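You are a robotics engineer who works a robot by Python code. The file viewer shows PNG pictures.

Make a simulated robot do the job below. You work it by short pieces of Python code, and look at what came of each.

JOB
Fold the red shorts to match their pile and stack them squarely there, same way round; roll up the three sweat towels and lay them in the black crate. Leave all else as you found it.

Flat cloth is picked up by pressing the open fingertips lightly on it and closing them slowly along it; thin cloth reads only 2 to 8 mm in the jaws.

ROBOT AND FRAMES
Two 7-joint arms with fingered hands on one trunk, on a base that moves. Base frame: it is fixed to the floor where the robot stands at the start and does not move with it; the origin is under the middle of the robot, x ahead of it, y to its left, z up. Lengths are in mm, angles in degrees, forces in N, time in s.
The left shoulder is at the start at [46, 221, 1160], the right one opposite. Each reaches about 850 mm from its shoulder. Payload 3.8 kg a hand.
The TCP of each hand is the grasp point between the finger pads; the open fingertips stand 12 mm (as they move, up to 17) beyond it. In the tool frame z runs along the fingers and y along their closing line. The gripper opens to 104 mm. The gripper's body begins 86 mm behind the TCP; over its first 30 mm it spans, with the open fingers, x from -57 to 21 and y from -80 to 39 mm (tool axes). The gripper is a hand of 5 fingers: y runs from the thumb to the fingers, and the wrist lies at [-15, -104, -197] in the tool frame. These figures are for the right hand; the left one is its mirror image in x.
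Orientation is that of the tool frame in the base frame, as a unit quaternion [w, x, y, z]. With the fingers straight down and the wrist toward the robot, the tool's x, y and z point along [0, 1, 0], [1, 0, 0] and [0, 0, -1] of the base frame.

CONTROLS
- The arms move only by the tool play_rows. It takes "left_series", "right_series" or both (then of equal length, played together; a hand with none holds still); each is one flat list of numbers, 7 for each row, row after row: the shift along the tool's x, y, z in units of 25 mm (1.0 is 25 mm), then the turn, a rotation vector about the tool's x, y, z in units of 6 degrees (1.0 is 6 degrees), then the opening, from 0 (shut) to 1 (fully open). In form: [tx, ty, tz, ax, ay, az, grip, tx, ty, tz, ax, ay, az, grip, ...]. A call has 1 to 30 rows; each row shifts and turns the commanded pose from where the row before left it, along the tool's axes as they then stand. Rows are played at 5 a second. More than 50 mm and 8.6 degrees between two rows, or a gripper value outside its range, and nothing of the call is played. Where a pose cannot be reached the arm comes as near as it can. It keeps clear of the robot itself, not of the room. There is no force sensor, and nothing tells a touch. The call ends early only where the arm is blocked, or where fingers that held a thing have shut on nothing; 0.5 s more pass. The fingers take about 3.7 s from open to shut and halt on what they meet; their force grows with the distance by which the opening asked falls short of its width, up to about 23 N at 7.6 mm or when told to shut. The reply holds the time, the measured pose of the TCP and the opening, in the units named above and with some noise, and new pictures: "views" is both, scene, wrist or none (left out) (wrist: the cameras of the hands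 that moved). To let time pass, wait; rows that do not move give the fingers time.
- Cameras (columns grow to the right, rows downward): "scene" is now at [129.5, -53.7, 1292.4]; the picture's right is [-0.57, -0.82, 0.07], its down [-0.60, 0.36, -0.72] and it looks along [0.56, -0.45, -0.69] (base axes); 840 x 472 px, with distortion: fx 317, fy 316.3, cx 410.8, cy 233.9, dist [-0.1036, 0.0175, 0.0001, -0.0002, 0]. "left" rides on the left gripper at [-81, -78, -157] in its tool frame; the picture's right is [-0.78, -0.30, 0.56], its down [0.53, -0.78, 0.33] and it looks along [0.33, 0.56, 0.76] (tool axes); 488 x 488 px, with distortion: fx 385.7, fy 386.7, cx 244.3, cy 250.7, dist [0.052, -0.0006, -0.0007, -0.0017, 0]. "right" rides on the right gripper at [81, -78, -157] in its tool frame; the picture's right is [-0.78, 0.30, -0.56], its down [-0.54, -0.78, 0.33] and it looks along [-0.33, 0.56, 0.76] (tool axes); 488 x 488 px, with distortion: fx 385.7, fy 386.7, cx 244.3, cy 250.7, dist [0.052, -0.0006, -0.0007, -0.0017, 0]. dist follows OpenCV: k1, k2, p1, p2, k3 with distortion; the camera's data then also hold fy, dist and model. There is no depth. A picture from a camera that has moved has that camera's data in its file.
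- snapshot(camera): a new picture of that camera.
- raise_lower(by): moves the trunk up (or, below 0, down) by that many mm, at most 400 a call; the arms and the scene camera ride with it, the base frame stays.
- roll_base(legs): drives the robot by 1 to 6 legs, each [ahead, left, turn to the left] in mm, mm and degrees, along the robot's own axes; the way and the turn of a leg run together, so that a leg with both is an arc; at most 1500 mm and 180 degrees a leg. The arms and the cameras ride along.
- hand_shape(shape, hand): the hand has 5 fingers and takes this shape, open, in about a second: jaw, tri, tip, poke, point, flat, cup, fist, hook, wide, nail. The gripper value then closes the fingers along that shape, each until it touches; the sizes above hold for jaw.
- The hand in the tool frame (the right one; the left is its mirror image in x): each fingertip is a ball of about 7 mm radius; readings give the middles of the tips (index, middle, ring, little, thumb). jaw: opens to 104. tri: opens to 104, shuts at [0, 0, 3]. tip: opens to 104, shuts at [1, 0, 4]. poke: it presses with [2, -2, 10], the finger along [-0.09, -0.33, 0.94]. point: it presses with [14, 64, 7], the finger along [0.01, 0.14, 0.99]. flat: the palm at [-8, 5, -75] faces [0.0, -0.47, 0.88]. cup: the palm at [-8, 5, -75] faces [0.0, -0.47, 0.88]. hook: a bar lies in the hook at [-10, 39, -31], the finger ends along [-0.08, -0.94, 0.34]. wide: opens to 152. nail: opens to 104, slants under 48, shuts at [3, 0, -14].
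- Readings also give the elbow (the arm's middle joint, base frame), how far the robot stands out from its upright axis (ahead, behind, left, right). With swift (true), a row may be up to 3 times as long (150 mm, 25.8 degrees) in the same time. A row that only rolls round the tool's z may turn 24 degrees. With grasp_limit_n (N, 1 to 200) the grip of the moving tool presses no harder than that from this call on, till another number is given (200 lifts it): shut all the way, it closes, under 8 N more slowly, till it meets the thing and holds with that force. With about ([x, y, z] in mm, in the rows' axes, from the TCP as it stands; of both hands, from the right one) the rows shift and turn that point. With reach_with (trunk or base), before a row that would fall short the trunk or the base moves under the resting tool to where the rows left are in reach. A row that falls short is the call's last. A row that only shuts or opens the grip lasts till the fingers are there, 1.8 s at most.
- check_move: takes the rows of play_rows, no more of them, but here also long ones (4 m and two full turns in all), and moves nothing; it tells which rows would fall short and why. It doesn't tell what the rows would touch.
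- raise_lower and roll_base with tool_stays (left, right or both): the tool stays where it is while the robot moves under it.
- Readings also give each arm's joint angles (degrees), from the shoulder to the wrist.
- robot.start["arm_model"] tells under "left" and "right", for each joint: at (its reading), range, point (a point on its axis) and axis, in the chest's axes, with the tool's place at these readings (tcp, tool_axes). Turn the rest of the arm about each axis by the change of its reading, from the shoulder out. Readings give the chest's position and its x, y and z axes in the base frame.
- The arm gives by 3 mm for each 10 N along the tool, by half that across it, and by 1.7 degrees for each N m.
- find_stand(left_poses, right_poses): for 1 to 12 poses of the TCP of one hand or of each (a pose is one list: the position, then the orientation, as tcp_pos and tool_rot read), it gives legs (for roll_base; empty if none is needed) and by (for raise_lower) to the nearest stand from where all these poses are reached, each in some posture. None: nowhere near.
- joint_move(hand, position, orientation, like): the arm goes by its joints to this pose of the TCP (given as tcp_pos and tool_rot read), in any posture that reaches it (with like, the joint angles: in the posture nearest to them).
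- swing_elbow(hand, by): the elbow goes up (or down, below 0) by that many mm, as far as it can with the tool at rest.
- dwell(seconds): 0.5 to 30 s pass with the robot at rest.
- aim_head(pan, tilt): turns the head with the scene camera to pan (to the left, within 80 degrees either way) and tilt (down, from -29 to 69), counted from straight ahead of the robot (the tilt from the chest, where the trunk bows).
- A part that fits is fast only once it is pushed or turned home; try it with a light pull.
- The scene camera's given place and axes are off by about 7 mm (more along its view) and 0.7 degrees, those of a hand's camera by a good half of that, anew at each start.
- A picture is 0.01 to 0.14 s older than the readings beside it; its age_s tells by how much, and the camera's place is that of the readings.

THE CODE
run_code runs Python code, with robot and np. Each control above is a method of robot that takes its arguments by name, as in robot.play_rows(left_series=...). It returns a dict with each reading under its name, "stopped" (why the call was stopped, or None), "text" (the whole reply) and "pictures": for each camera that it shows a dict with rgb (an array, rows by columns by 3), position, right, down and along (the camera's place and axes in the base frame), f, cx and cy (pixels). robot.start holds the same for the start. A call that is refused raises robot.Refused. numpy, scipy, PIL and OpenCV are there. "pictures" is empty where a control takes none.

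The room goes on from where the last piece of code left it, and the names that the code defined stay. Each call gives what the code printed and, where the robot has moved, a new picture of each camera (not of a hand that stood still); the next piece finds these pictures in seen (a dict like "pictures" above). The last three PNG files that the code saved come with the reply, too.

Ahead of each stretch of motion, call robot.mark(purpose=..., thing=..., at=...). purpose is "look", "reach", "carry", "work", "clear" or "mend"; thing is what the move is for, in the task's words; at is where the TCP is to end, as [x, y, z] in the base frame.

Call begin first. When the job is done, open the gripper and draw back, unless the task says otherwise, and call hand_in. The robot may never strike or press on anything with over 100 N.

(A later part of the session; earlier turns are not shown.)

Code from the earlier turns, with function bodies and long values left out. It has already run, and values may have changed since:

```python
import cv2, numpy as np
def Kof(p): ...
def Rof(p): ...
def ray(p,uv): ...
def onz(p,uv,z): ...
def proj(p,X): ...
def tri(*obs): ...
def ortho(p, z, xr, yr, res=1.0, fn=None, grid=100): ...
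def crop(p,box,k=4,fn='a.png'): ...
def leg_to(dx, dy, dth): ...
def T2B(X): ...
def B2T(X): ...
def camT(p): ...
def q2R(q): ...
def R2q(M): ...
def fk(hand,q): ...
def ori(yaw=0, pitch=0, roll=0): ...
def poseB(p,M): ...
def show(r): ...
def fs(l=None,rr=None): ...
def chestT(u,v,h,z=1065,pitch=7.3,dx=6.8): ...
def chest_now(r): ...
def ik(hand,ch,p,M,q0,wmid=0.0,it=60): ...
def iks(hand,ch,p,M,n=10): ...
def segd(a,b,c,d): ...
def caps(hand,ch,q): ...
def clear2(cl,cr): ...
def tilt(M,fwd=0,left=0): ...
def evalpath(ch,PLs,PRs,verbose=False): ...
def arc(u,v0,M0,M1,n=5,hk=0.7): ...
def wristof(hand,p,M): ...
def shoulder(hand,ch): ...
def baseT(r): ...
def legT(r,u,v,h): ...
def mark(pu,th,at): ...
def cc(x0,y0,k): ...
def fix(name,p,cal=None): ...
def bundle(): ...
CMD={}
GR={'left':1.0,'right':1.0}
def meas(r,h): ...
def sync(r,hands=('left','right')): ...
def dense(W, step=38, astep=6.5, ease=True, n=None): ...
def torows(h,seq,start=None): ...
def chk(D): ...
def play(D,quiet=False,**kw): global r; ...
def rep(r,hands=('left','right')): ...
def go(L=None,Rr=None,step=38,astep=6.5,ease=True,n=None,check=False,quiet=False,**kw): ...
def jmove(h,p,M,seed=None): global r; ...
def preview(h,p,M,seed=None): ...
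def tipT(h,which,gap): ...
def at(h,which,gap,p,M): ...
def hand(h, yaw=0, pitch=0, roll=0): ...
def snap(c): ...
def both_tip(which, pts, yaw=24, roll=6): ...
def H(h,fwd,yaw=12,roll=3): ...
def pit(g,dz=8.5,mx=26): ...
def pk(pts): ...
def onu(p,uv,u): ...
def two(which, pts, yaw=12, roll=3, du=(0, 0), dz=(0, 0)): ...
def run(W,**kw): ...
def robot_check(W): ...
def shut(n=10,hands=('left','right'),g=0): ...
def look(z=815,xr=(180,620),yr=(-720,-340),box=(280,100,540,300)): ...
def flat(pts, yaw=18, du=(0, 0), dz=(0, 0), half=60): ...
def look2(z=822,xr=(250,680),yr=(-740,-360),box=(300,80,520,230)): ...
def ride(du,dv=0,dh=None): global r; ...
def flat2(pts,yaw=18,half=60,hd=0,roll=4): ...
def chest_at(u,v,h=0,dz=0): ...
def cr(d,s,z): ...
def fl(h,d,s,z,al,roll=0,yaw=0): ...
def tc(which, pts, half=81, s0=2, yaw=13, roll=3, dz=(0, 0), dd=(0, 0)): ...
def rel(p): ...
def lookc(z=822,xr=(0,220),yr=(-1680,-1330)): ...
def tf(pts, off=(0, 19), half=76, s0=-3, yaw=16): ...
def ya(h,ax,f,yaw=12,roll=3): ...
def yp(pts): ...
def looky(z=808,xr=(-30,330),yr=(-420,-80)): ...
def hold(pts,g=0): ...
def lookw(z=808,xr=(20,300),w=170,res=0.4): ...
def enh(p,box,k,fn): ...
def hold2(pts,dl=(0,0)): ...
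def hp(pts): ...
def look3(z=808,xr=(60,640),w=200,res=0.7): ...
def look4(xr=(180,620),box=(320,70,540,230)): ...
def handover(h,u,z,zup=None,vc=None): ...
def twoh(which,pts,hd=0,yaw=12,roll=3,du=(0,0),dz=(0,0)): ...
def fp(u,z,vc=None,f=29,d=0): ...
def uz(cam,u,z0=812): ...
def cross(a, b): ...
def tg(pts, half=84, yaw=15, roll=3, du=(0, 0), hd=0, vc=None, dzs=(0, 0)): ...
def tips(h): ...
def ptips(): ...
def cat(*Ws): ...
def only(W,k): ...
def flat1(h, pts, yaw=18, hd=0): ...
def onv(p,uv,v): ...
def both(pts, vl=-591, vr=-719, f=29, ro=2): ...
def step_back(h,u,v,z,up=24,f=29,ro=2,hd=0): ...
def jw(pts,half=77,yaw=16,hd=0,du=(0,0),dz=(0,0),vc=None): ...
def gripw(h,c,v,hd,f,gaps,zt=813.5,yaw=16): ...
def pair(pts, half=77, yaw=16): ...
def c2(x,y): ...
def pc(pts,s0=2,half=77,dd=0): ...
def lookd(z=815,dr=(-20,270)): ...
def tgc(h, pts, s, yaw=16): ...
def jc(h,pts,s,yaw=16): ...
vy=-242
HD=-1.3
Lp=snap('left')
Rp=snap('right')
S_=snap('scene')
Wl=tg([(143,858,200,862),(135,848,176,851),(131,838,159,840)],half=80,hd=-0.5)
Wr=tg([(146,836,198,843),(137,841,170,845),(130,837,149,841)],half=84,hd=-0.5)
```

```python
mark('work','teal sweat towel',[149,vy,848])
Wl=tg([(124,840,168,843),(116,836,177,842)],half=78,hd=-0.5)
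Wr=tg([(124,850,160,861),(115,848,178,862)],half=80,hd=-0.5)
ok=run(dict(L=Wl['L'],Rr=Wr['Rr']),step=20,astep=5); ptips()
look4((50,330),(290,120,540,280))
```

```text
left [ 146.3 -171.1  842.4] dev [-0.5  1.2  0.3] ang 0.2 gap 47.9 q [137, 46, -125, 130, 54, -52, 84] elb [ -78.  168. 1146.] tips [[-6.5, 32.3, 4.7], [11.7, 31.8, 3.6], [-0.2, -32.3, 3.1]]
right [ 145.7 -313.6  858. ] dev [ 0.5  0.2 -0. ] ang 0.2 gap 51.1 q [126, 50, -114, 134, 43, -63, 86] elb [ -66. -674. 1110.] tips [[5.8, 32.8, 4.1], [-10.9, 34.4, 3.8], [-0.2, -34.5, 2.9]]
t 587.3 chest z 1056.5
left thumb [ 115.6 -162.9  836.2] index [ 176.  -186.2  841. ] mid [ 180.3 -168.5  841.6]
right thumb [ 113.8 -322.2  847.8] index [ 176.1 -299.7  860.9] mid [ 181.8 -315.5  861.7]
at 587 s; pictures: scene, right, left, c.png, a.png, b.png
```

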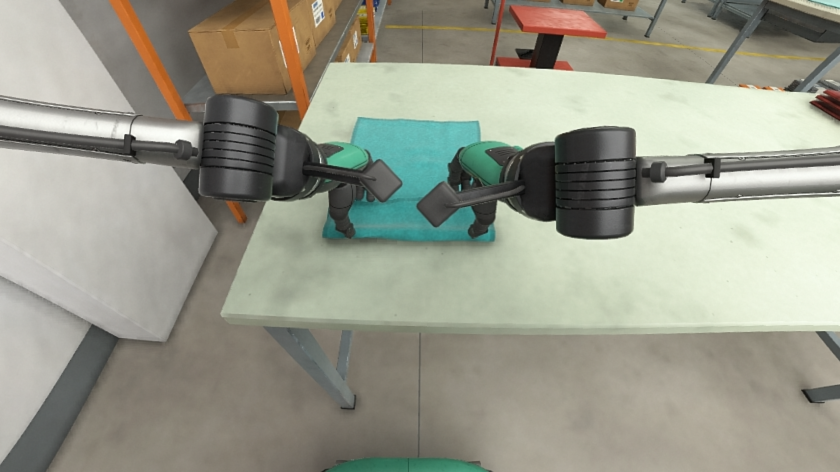

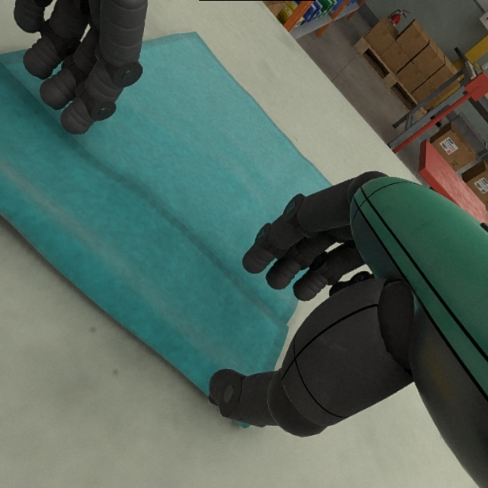

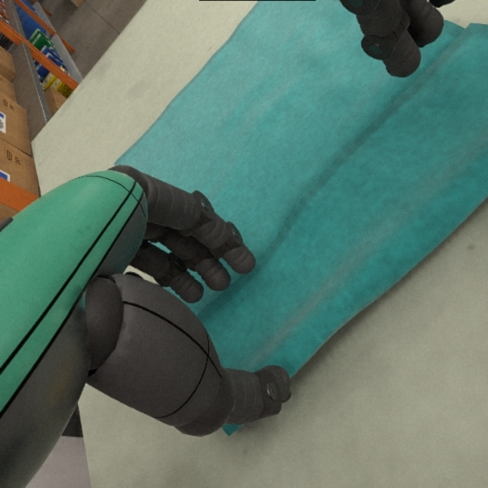

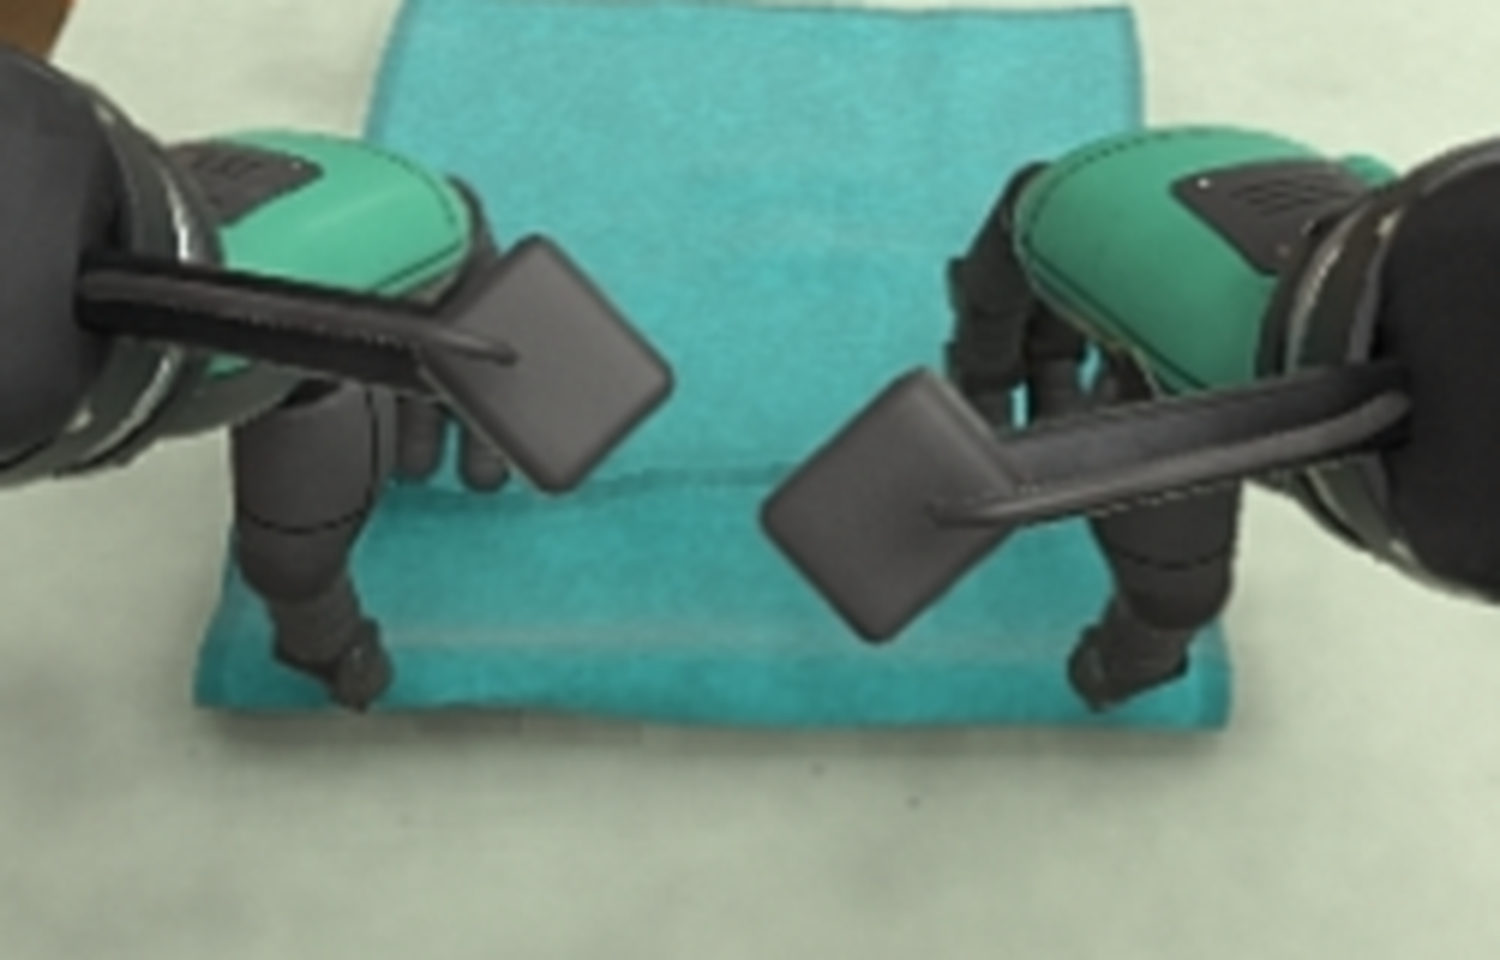

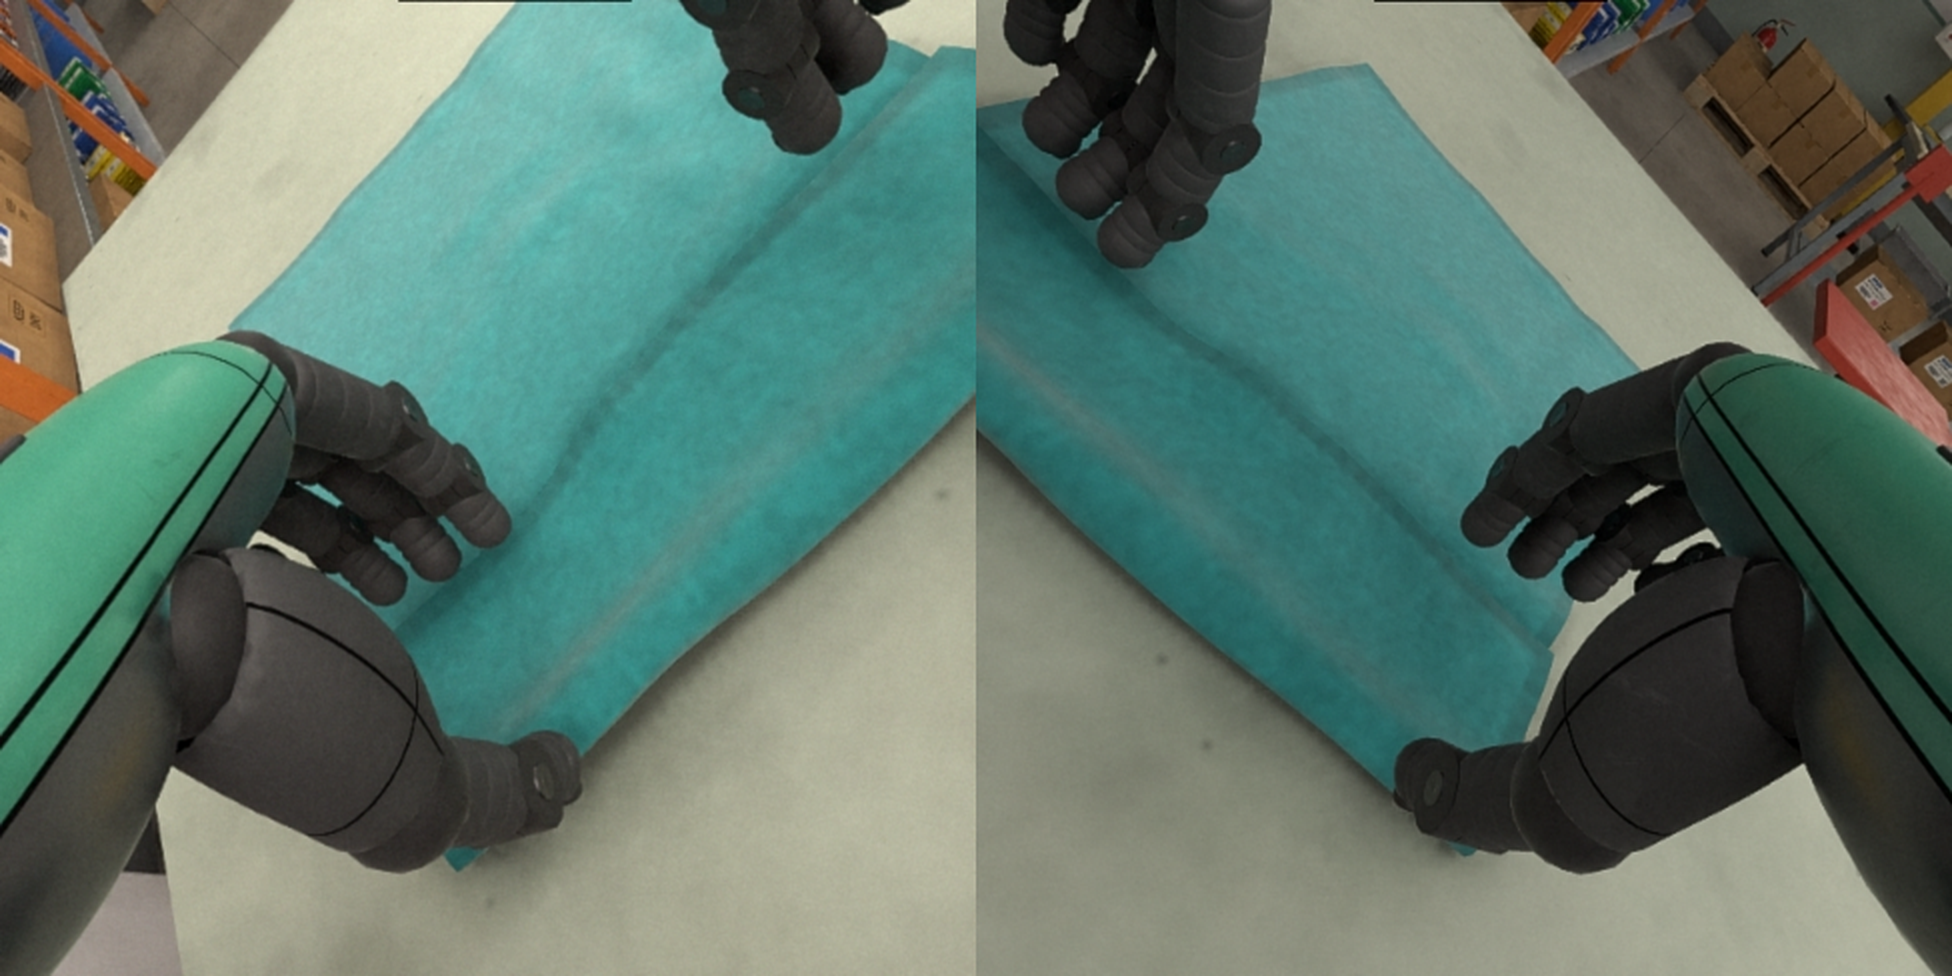

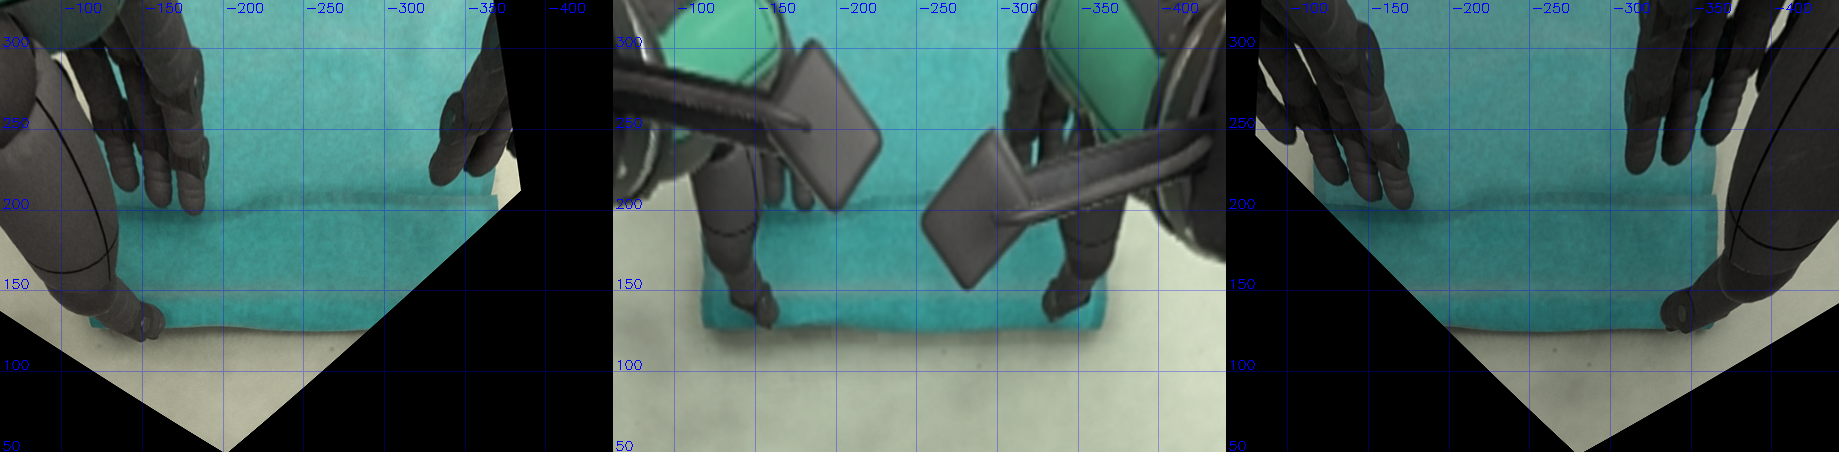

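```python
vy=-241
mark('work','teal sweat towel',[206,vy,826])
R0_=126.5
P1=[(R0_-10,826,R0_+50,831),(R0_-8,813,R0_+51,816.8)]
ok=run(tg(P1,half=82,hd=-0.3,dzs=(-0.5,0)),step=20,astep=5); ptips()
P2=[(R0_+4,815.5,R0_+51,816.8),(R0_+15,822,R0_+52,817),(R0_+26,828,R0_+60,819),(R0_+37,830,R0_+77,822),(R0_+48,827.5,R0_+93,824),(R0_+56,823,R0_+103,824.5)]
if ok: ok=run(tg(P2,half=82,hd=-0.3,dzs=(-0.5,0)),step=12,astep=4); ptips()
look4((50,330),(290,120,540,280))
```

```text
left [ 147.8 -166.1  818.3] dev [-0.5  0.8  0.8] ang 0.5 gap 46.8 q [133, 46, -126, 128, 52, -50, 83] elb [ -72.  168. 1134.] tips [[-5.6, 30.9, 5.3], [10.9, 30.2, 3.8], [-0.2, -32.3, 3.1]]
right [ 147.8 -315.1  818.9] dev [0.4 0.3 0.9] ang 0.4 gap 46.8 q [122, 48, -115, 128, 50, -59, 81] elb [ -57. -668. 1098.] tips [[6.1, 29.5, 4.2], [-11.4, 30.3, 3.6], [-0.1, -31.0, 3.1]]
t 588.7 chest z 1056.6
left thumb [ 116.8 -157.8  813. ] index [ 176.2 -180.   815.3] mid [ 179.9 -163.9  816.2]
right thumb [ 118.1 -323.   813.7] index [ 174.9 -301.4  816.9] mid [ 180.2 -318.1  817. ]
left [ 205.5 -164.6  827.5] dev [-0.8  0.6  1.2] ang 0.2 gap 34.6 q [132, 41, -125, 114, 64, -45, 72] elb [ -57.  149. 1139.] tips [[-6.0, 23.5, 3.5], [10.4, 24.1, 4.7], [0.4, -24.8, 3.3]]
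right [ 205.2 -316.4  827.5] dev [-0.3  0.6  0.7] ang 0.2 gap 34.6 q [124, 44, -115, 114, 61, -52, 71] elb [ -43. -649. 1109.] tips [[5.9, 24.1, 3.7], [-11.7, 23.8, 3.9], [0.0, -24.7, 2.8]]
t 591.8 chest z 1057.4
left thumb [ 181.8 -157.8  823.4] index [ 226.6 -176.9  825. ] mid [ 231.6 -161.3  823.1]
right thumb [ 181.4 -322.5  823.9] index [ 227.  -304.3  824.8] mid [ 231.3 -321.4  823.8]
at 592 s; pictures: scene, right, left, c.png, a.png, b.png
```

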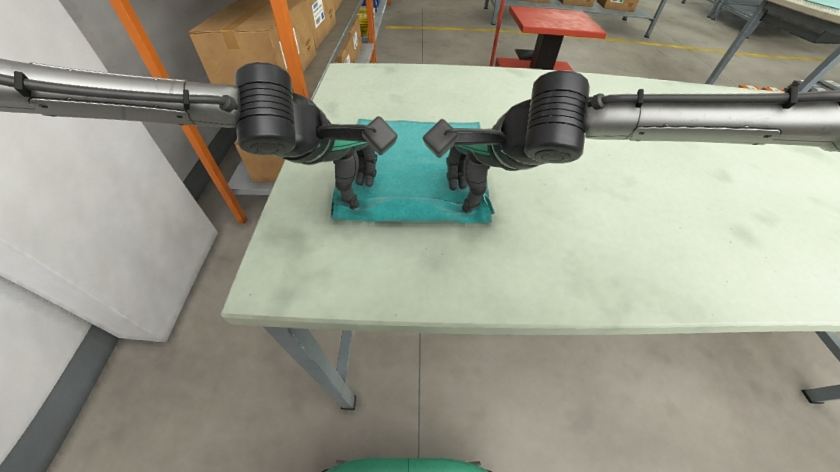

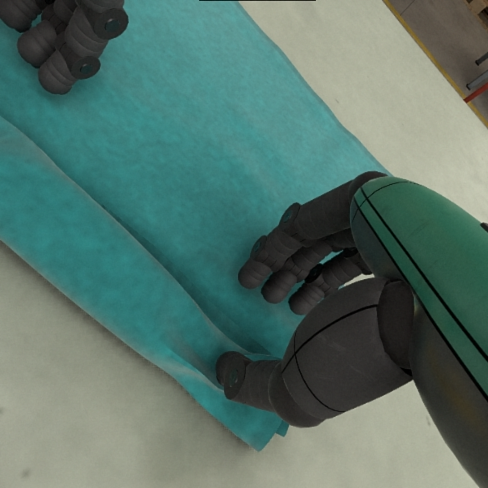

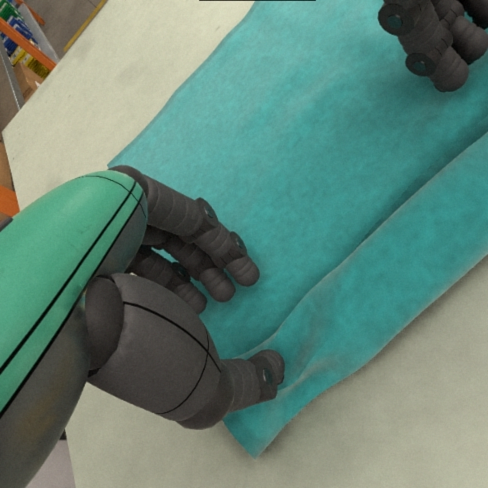

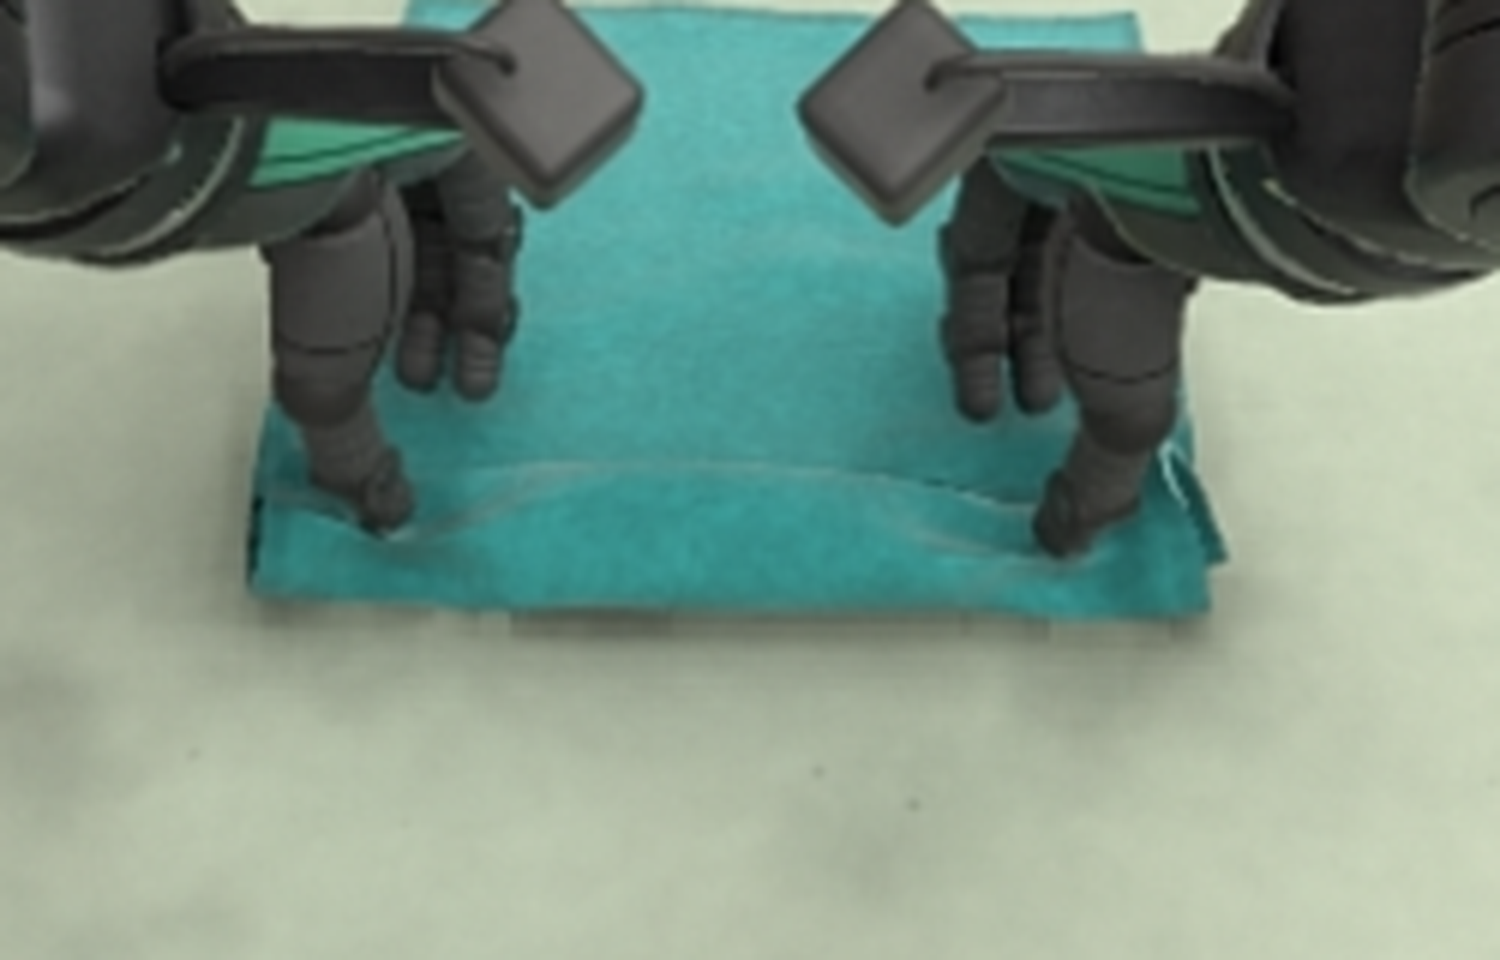

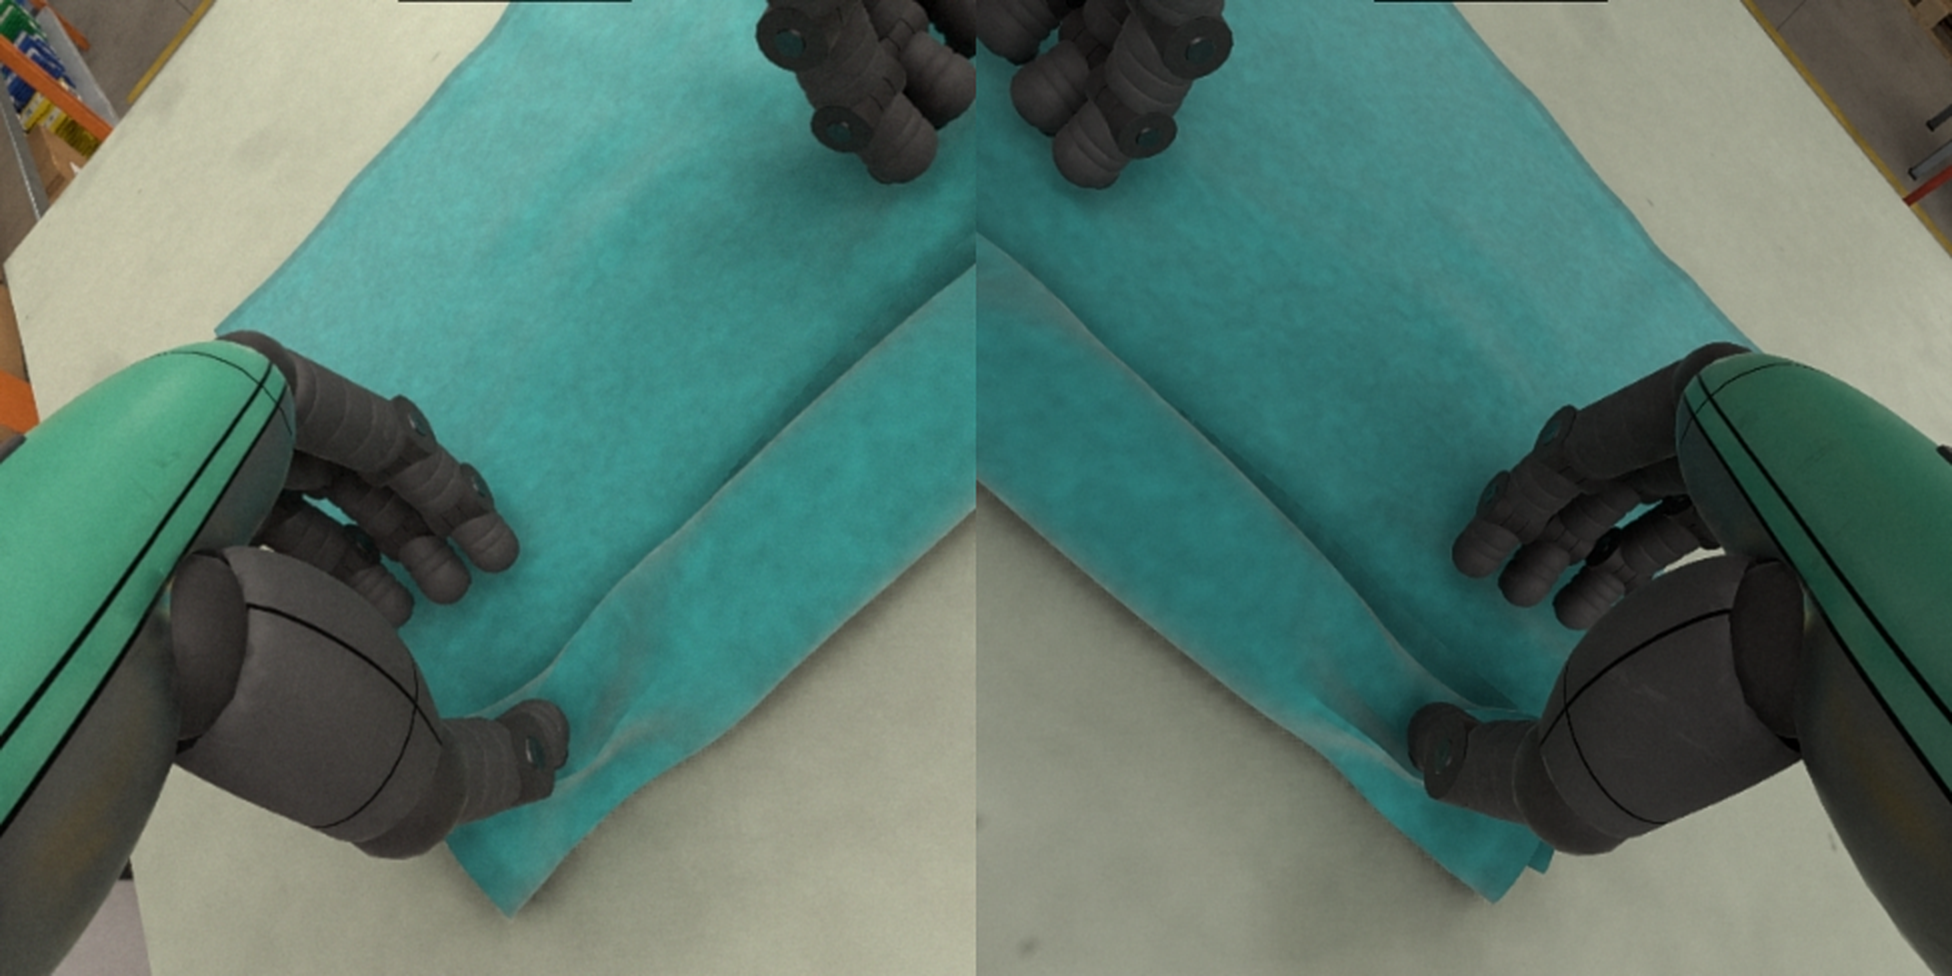

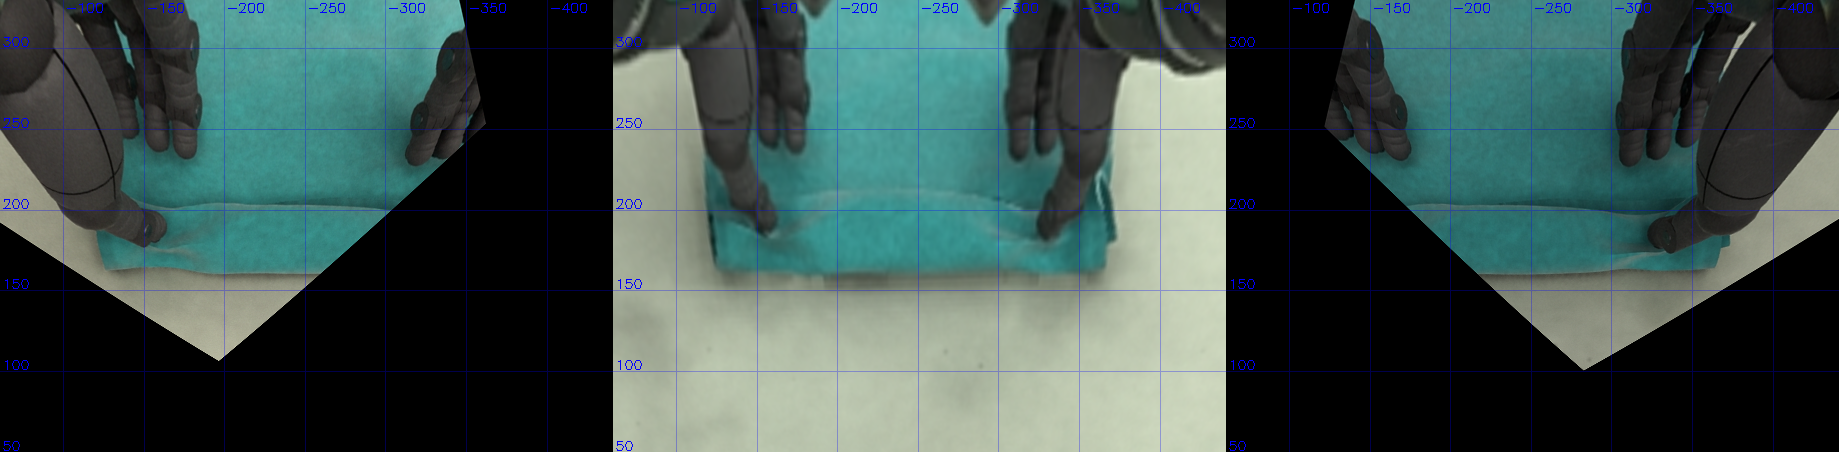

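```python
mark('work','teal sweat towel',[115,-150,785])
pL,ML=CMD['left']
Mf=flat1('left',[(195,vy+70,850,18,2)])['L'][0][1]
ok=run(dict(L=[(pL+[2,0,20],ML,40),(np.array([175,vy+86,865.]),Mf,50)]),quiet=True)
if ok:
    r=robot.hand_shape(shape='flat',hand='left'); GR['left']=1.0
    ok=run(flat1('left',[(210,vy+68,880,26,2),(194,vy+68,852,29,2)]))
print(r['left_fingertips'])
look4((50,330),(290,120,540,280))
```

```text
left [ 109.  -159.7  785.6] dev [-1.2  0.1  0.7] ang 0.3 gap 96.1 q [106, 61, -125, 142, -11, -61, 103] elb [-111.  217. 1034.] tips [[-12.0, 95.4, -25.0], [11.2, 106.0, -19.4], [-40.0, 56.2, -47.3]]
t 596.0 chest z 1057.9
[[-12.0, 95.4, -25.0], [11.2, 106.0, -19.4], [32.3, 98.0, -24.0], [54.8, 75.6, -37.9], [-40.0, 56.2, -47.3]]
at 596 s; pictures: scene, left, c.png, a.png, b.png
```

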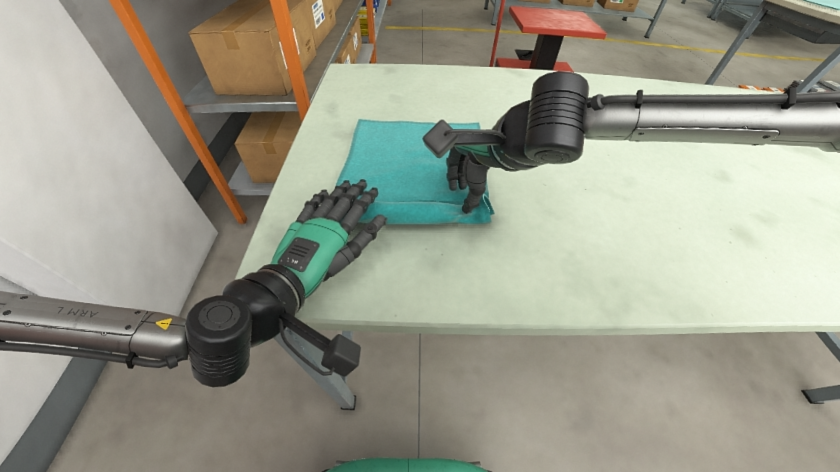

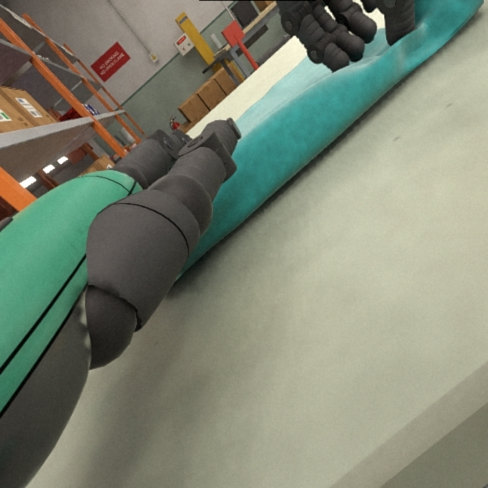

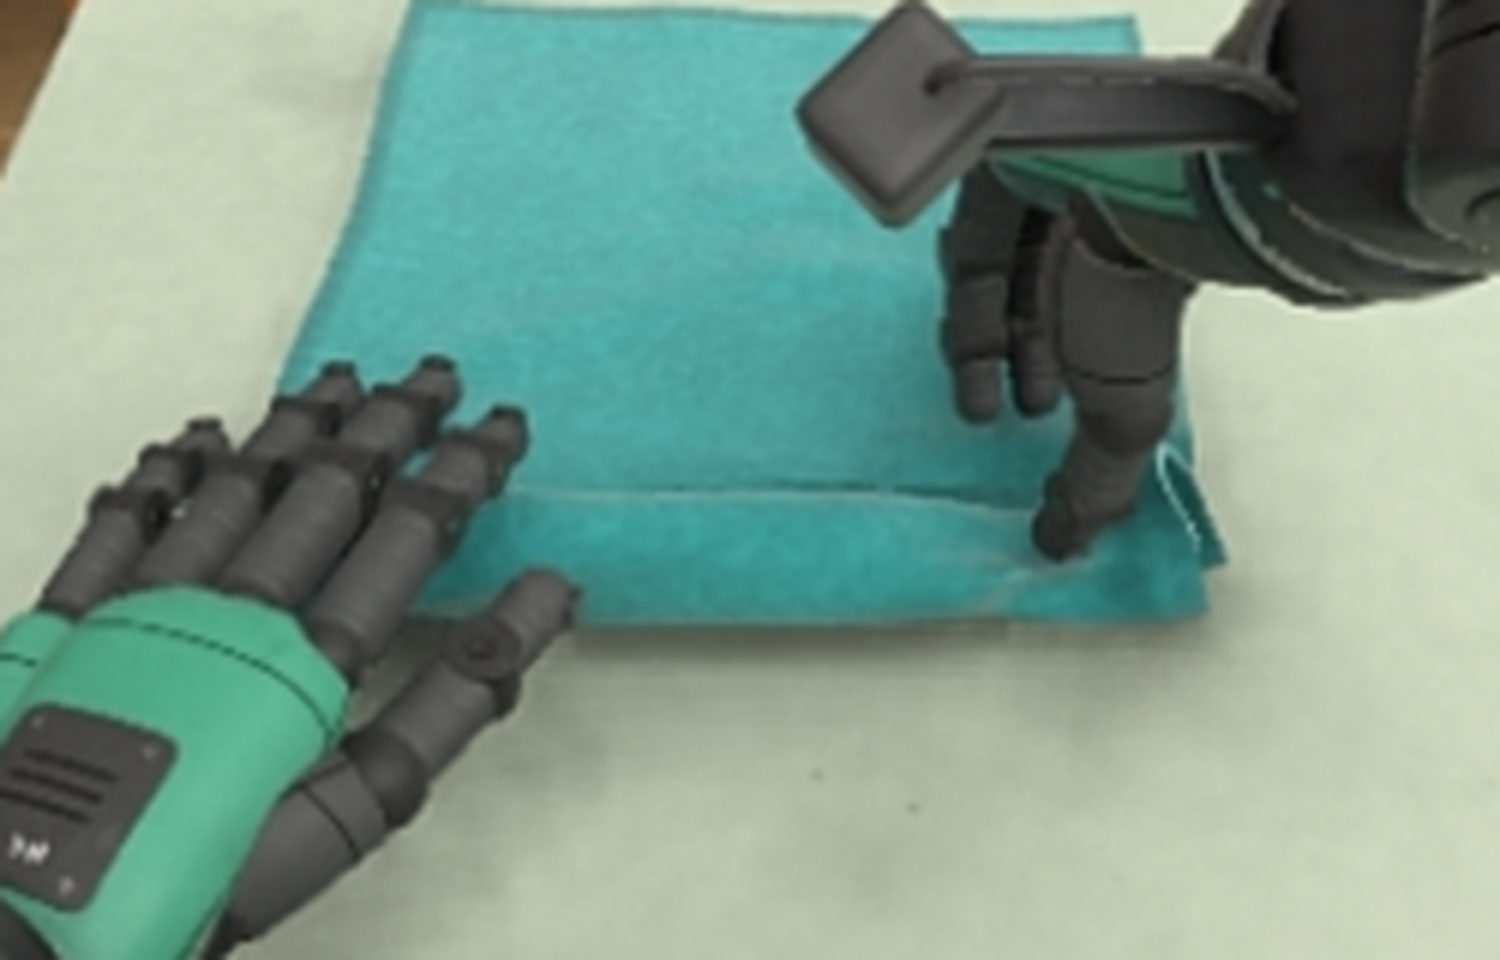

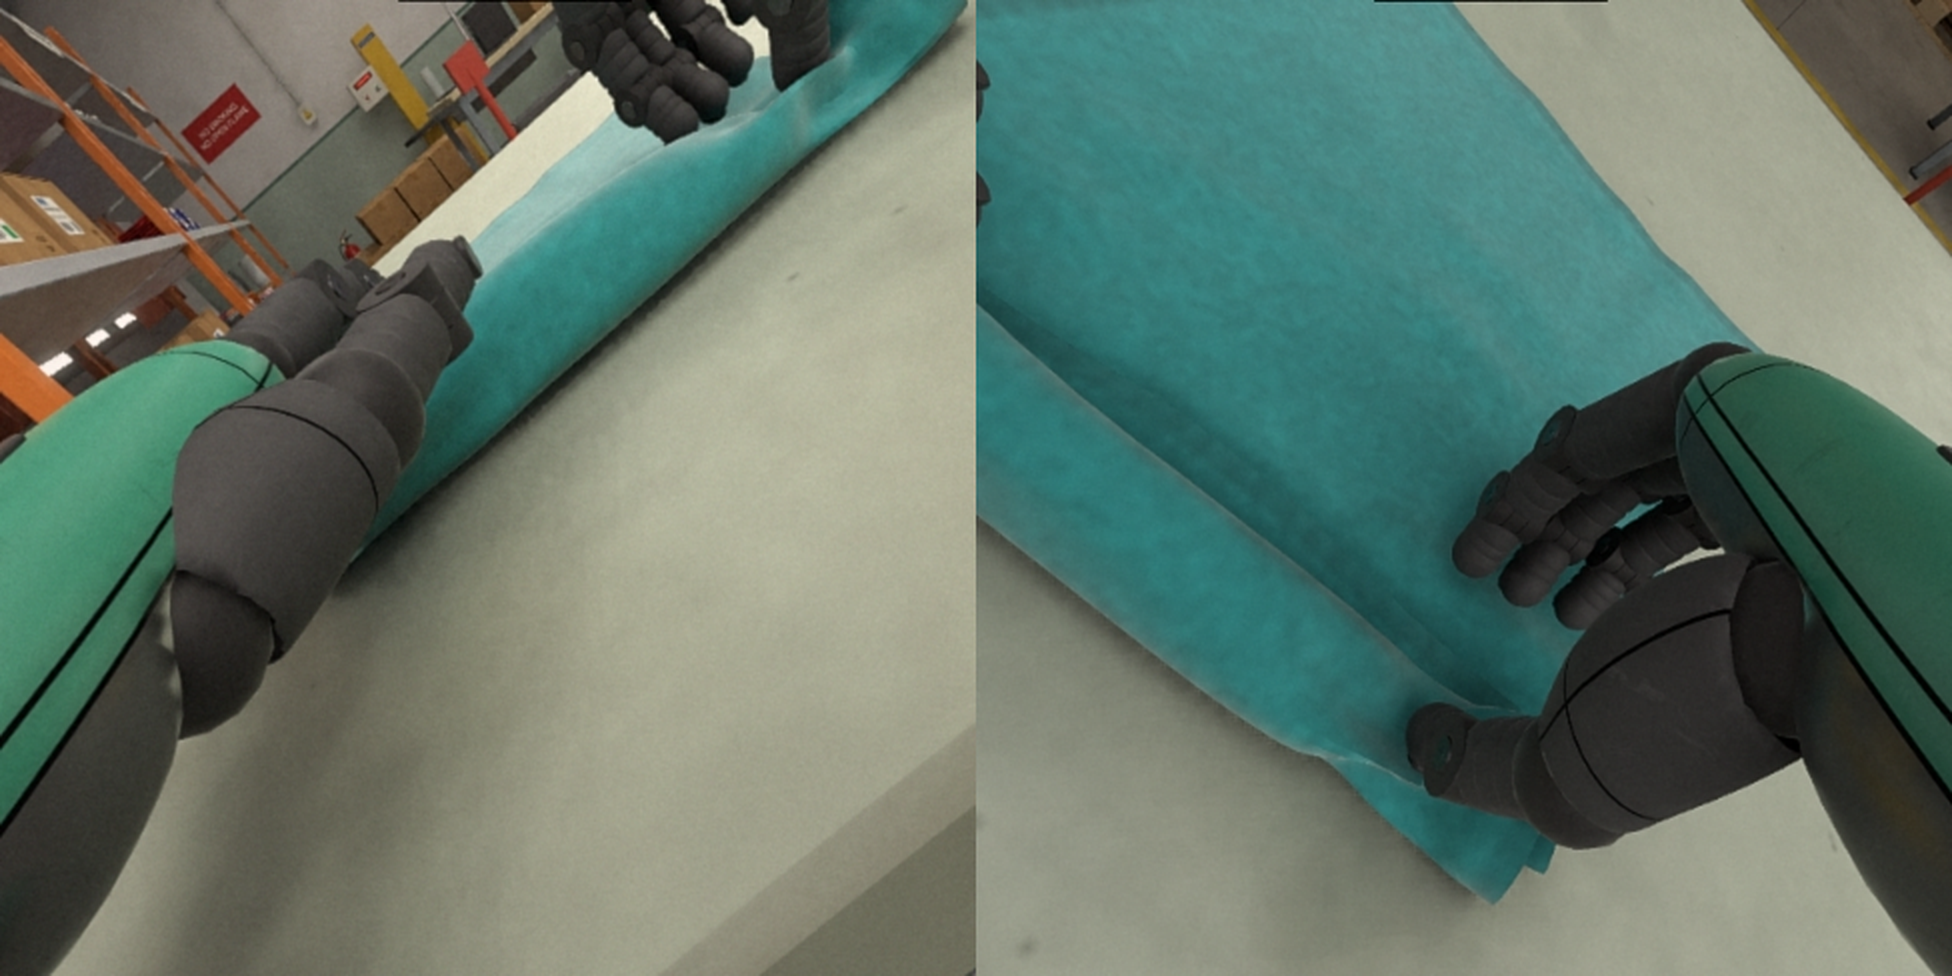

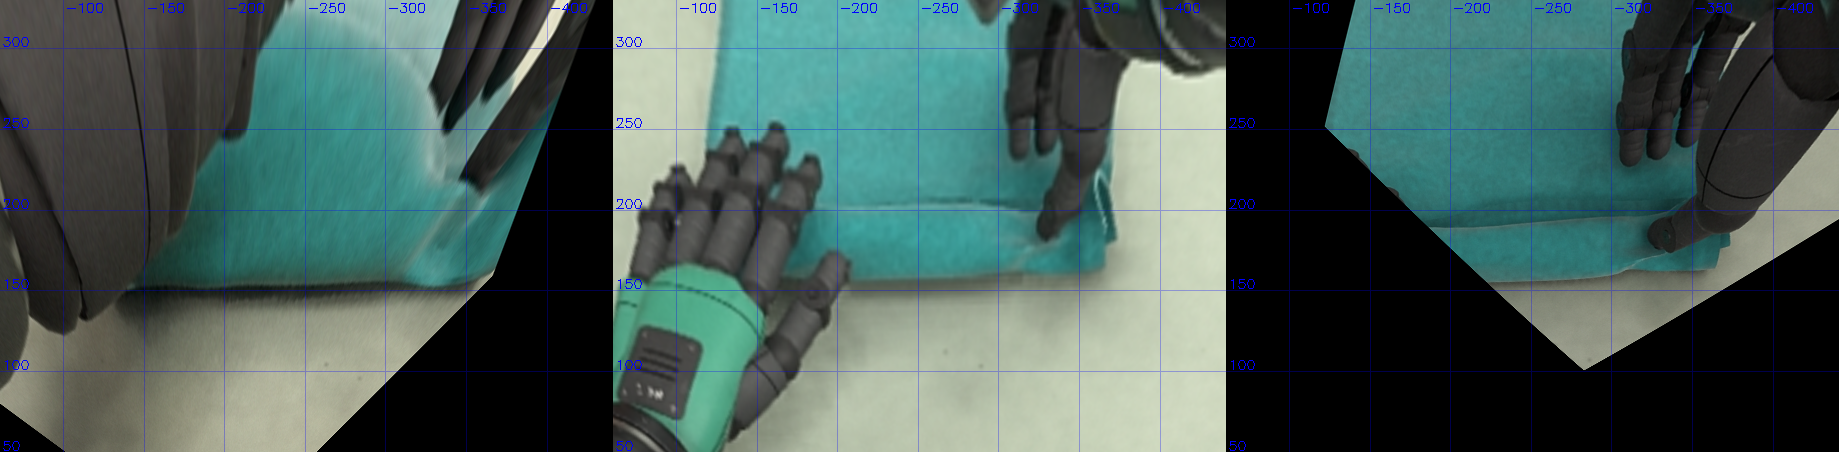

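```python
mark('work','teal sweat towel',[140,-160,758])
vl=vy+62
ok=run(flat1('left',[(194,vy+65,840,29,2),(199,vl,830,29,2),(210,vl,825.5,29,2),(228,vl,825,29,2)]),step=16)
look4((50,330),(290,120,540,280))
```

```text
left [ 143.1 -165.3  758.8] dev [-1.1  0.5  0.9] ang 0.3 gap 96.1 q [104, 55, -124, 133, -12, -58, 107] elb [ -89.  200. 1026.] tips [[-12.0, 95.4, -25.0], [11.2, 106.0, -19.4], [-40.0, 56.2, -47.3]]
t 597.5 chest z 1057.2
at 597 s; pictures: scene, left, c.png, a.png, b.png
```

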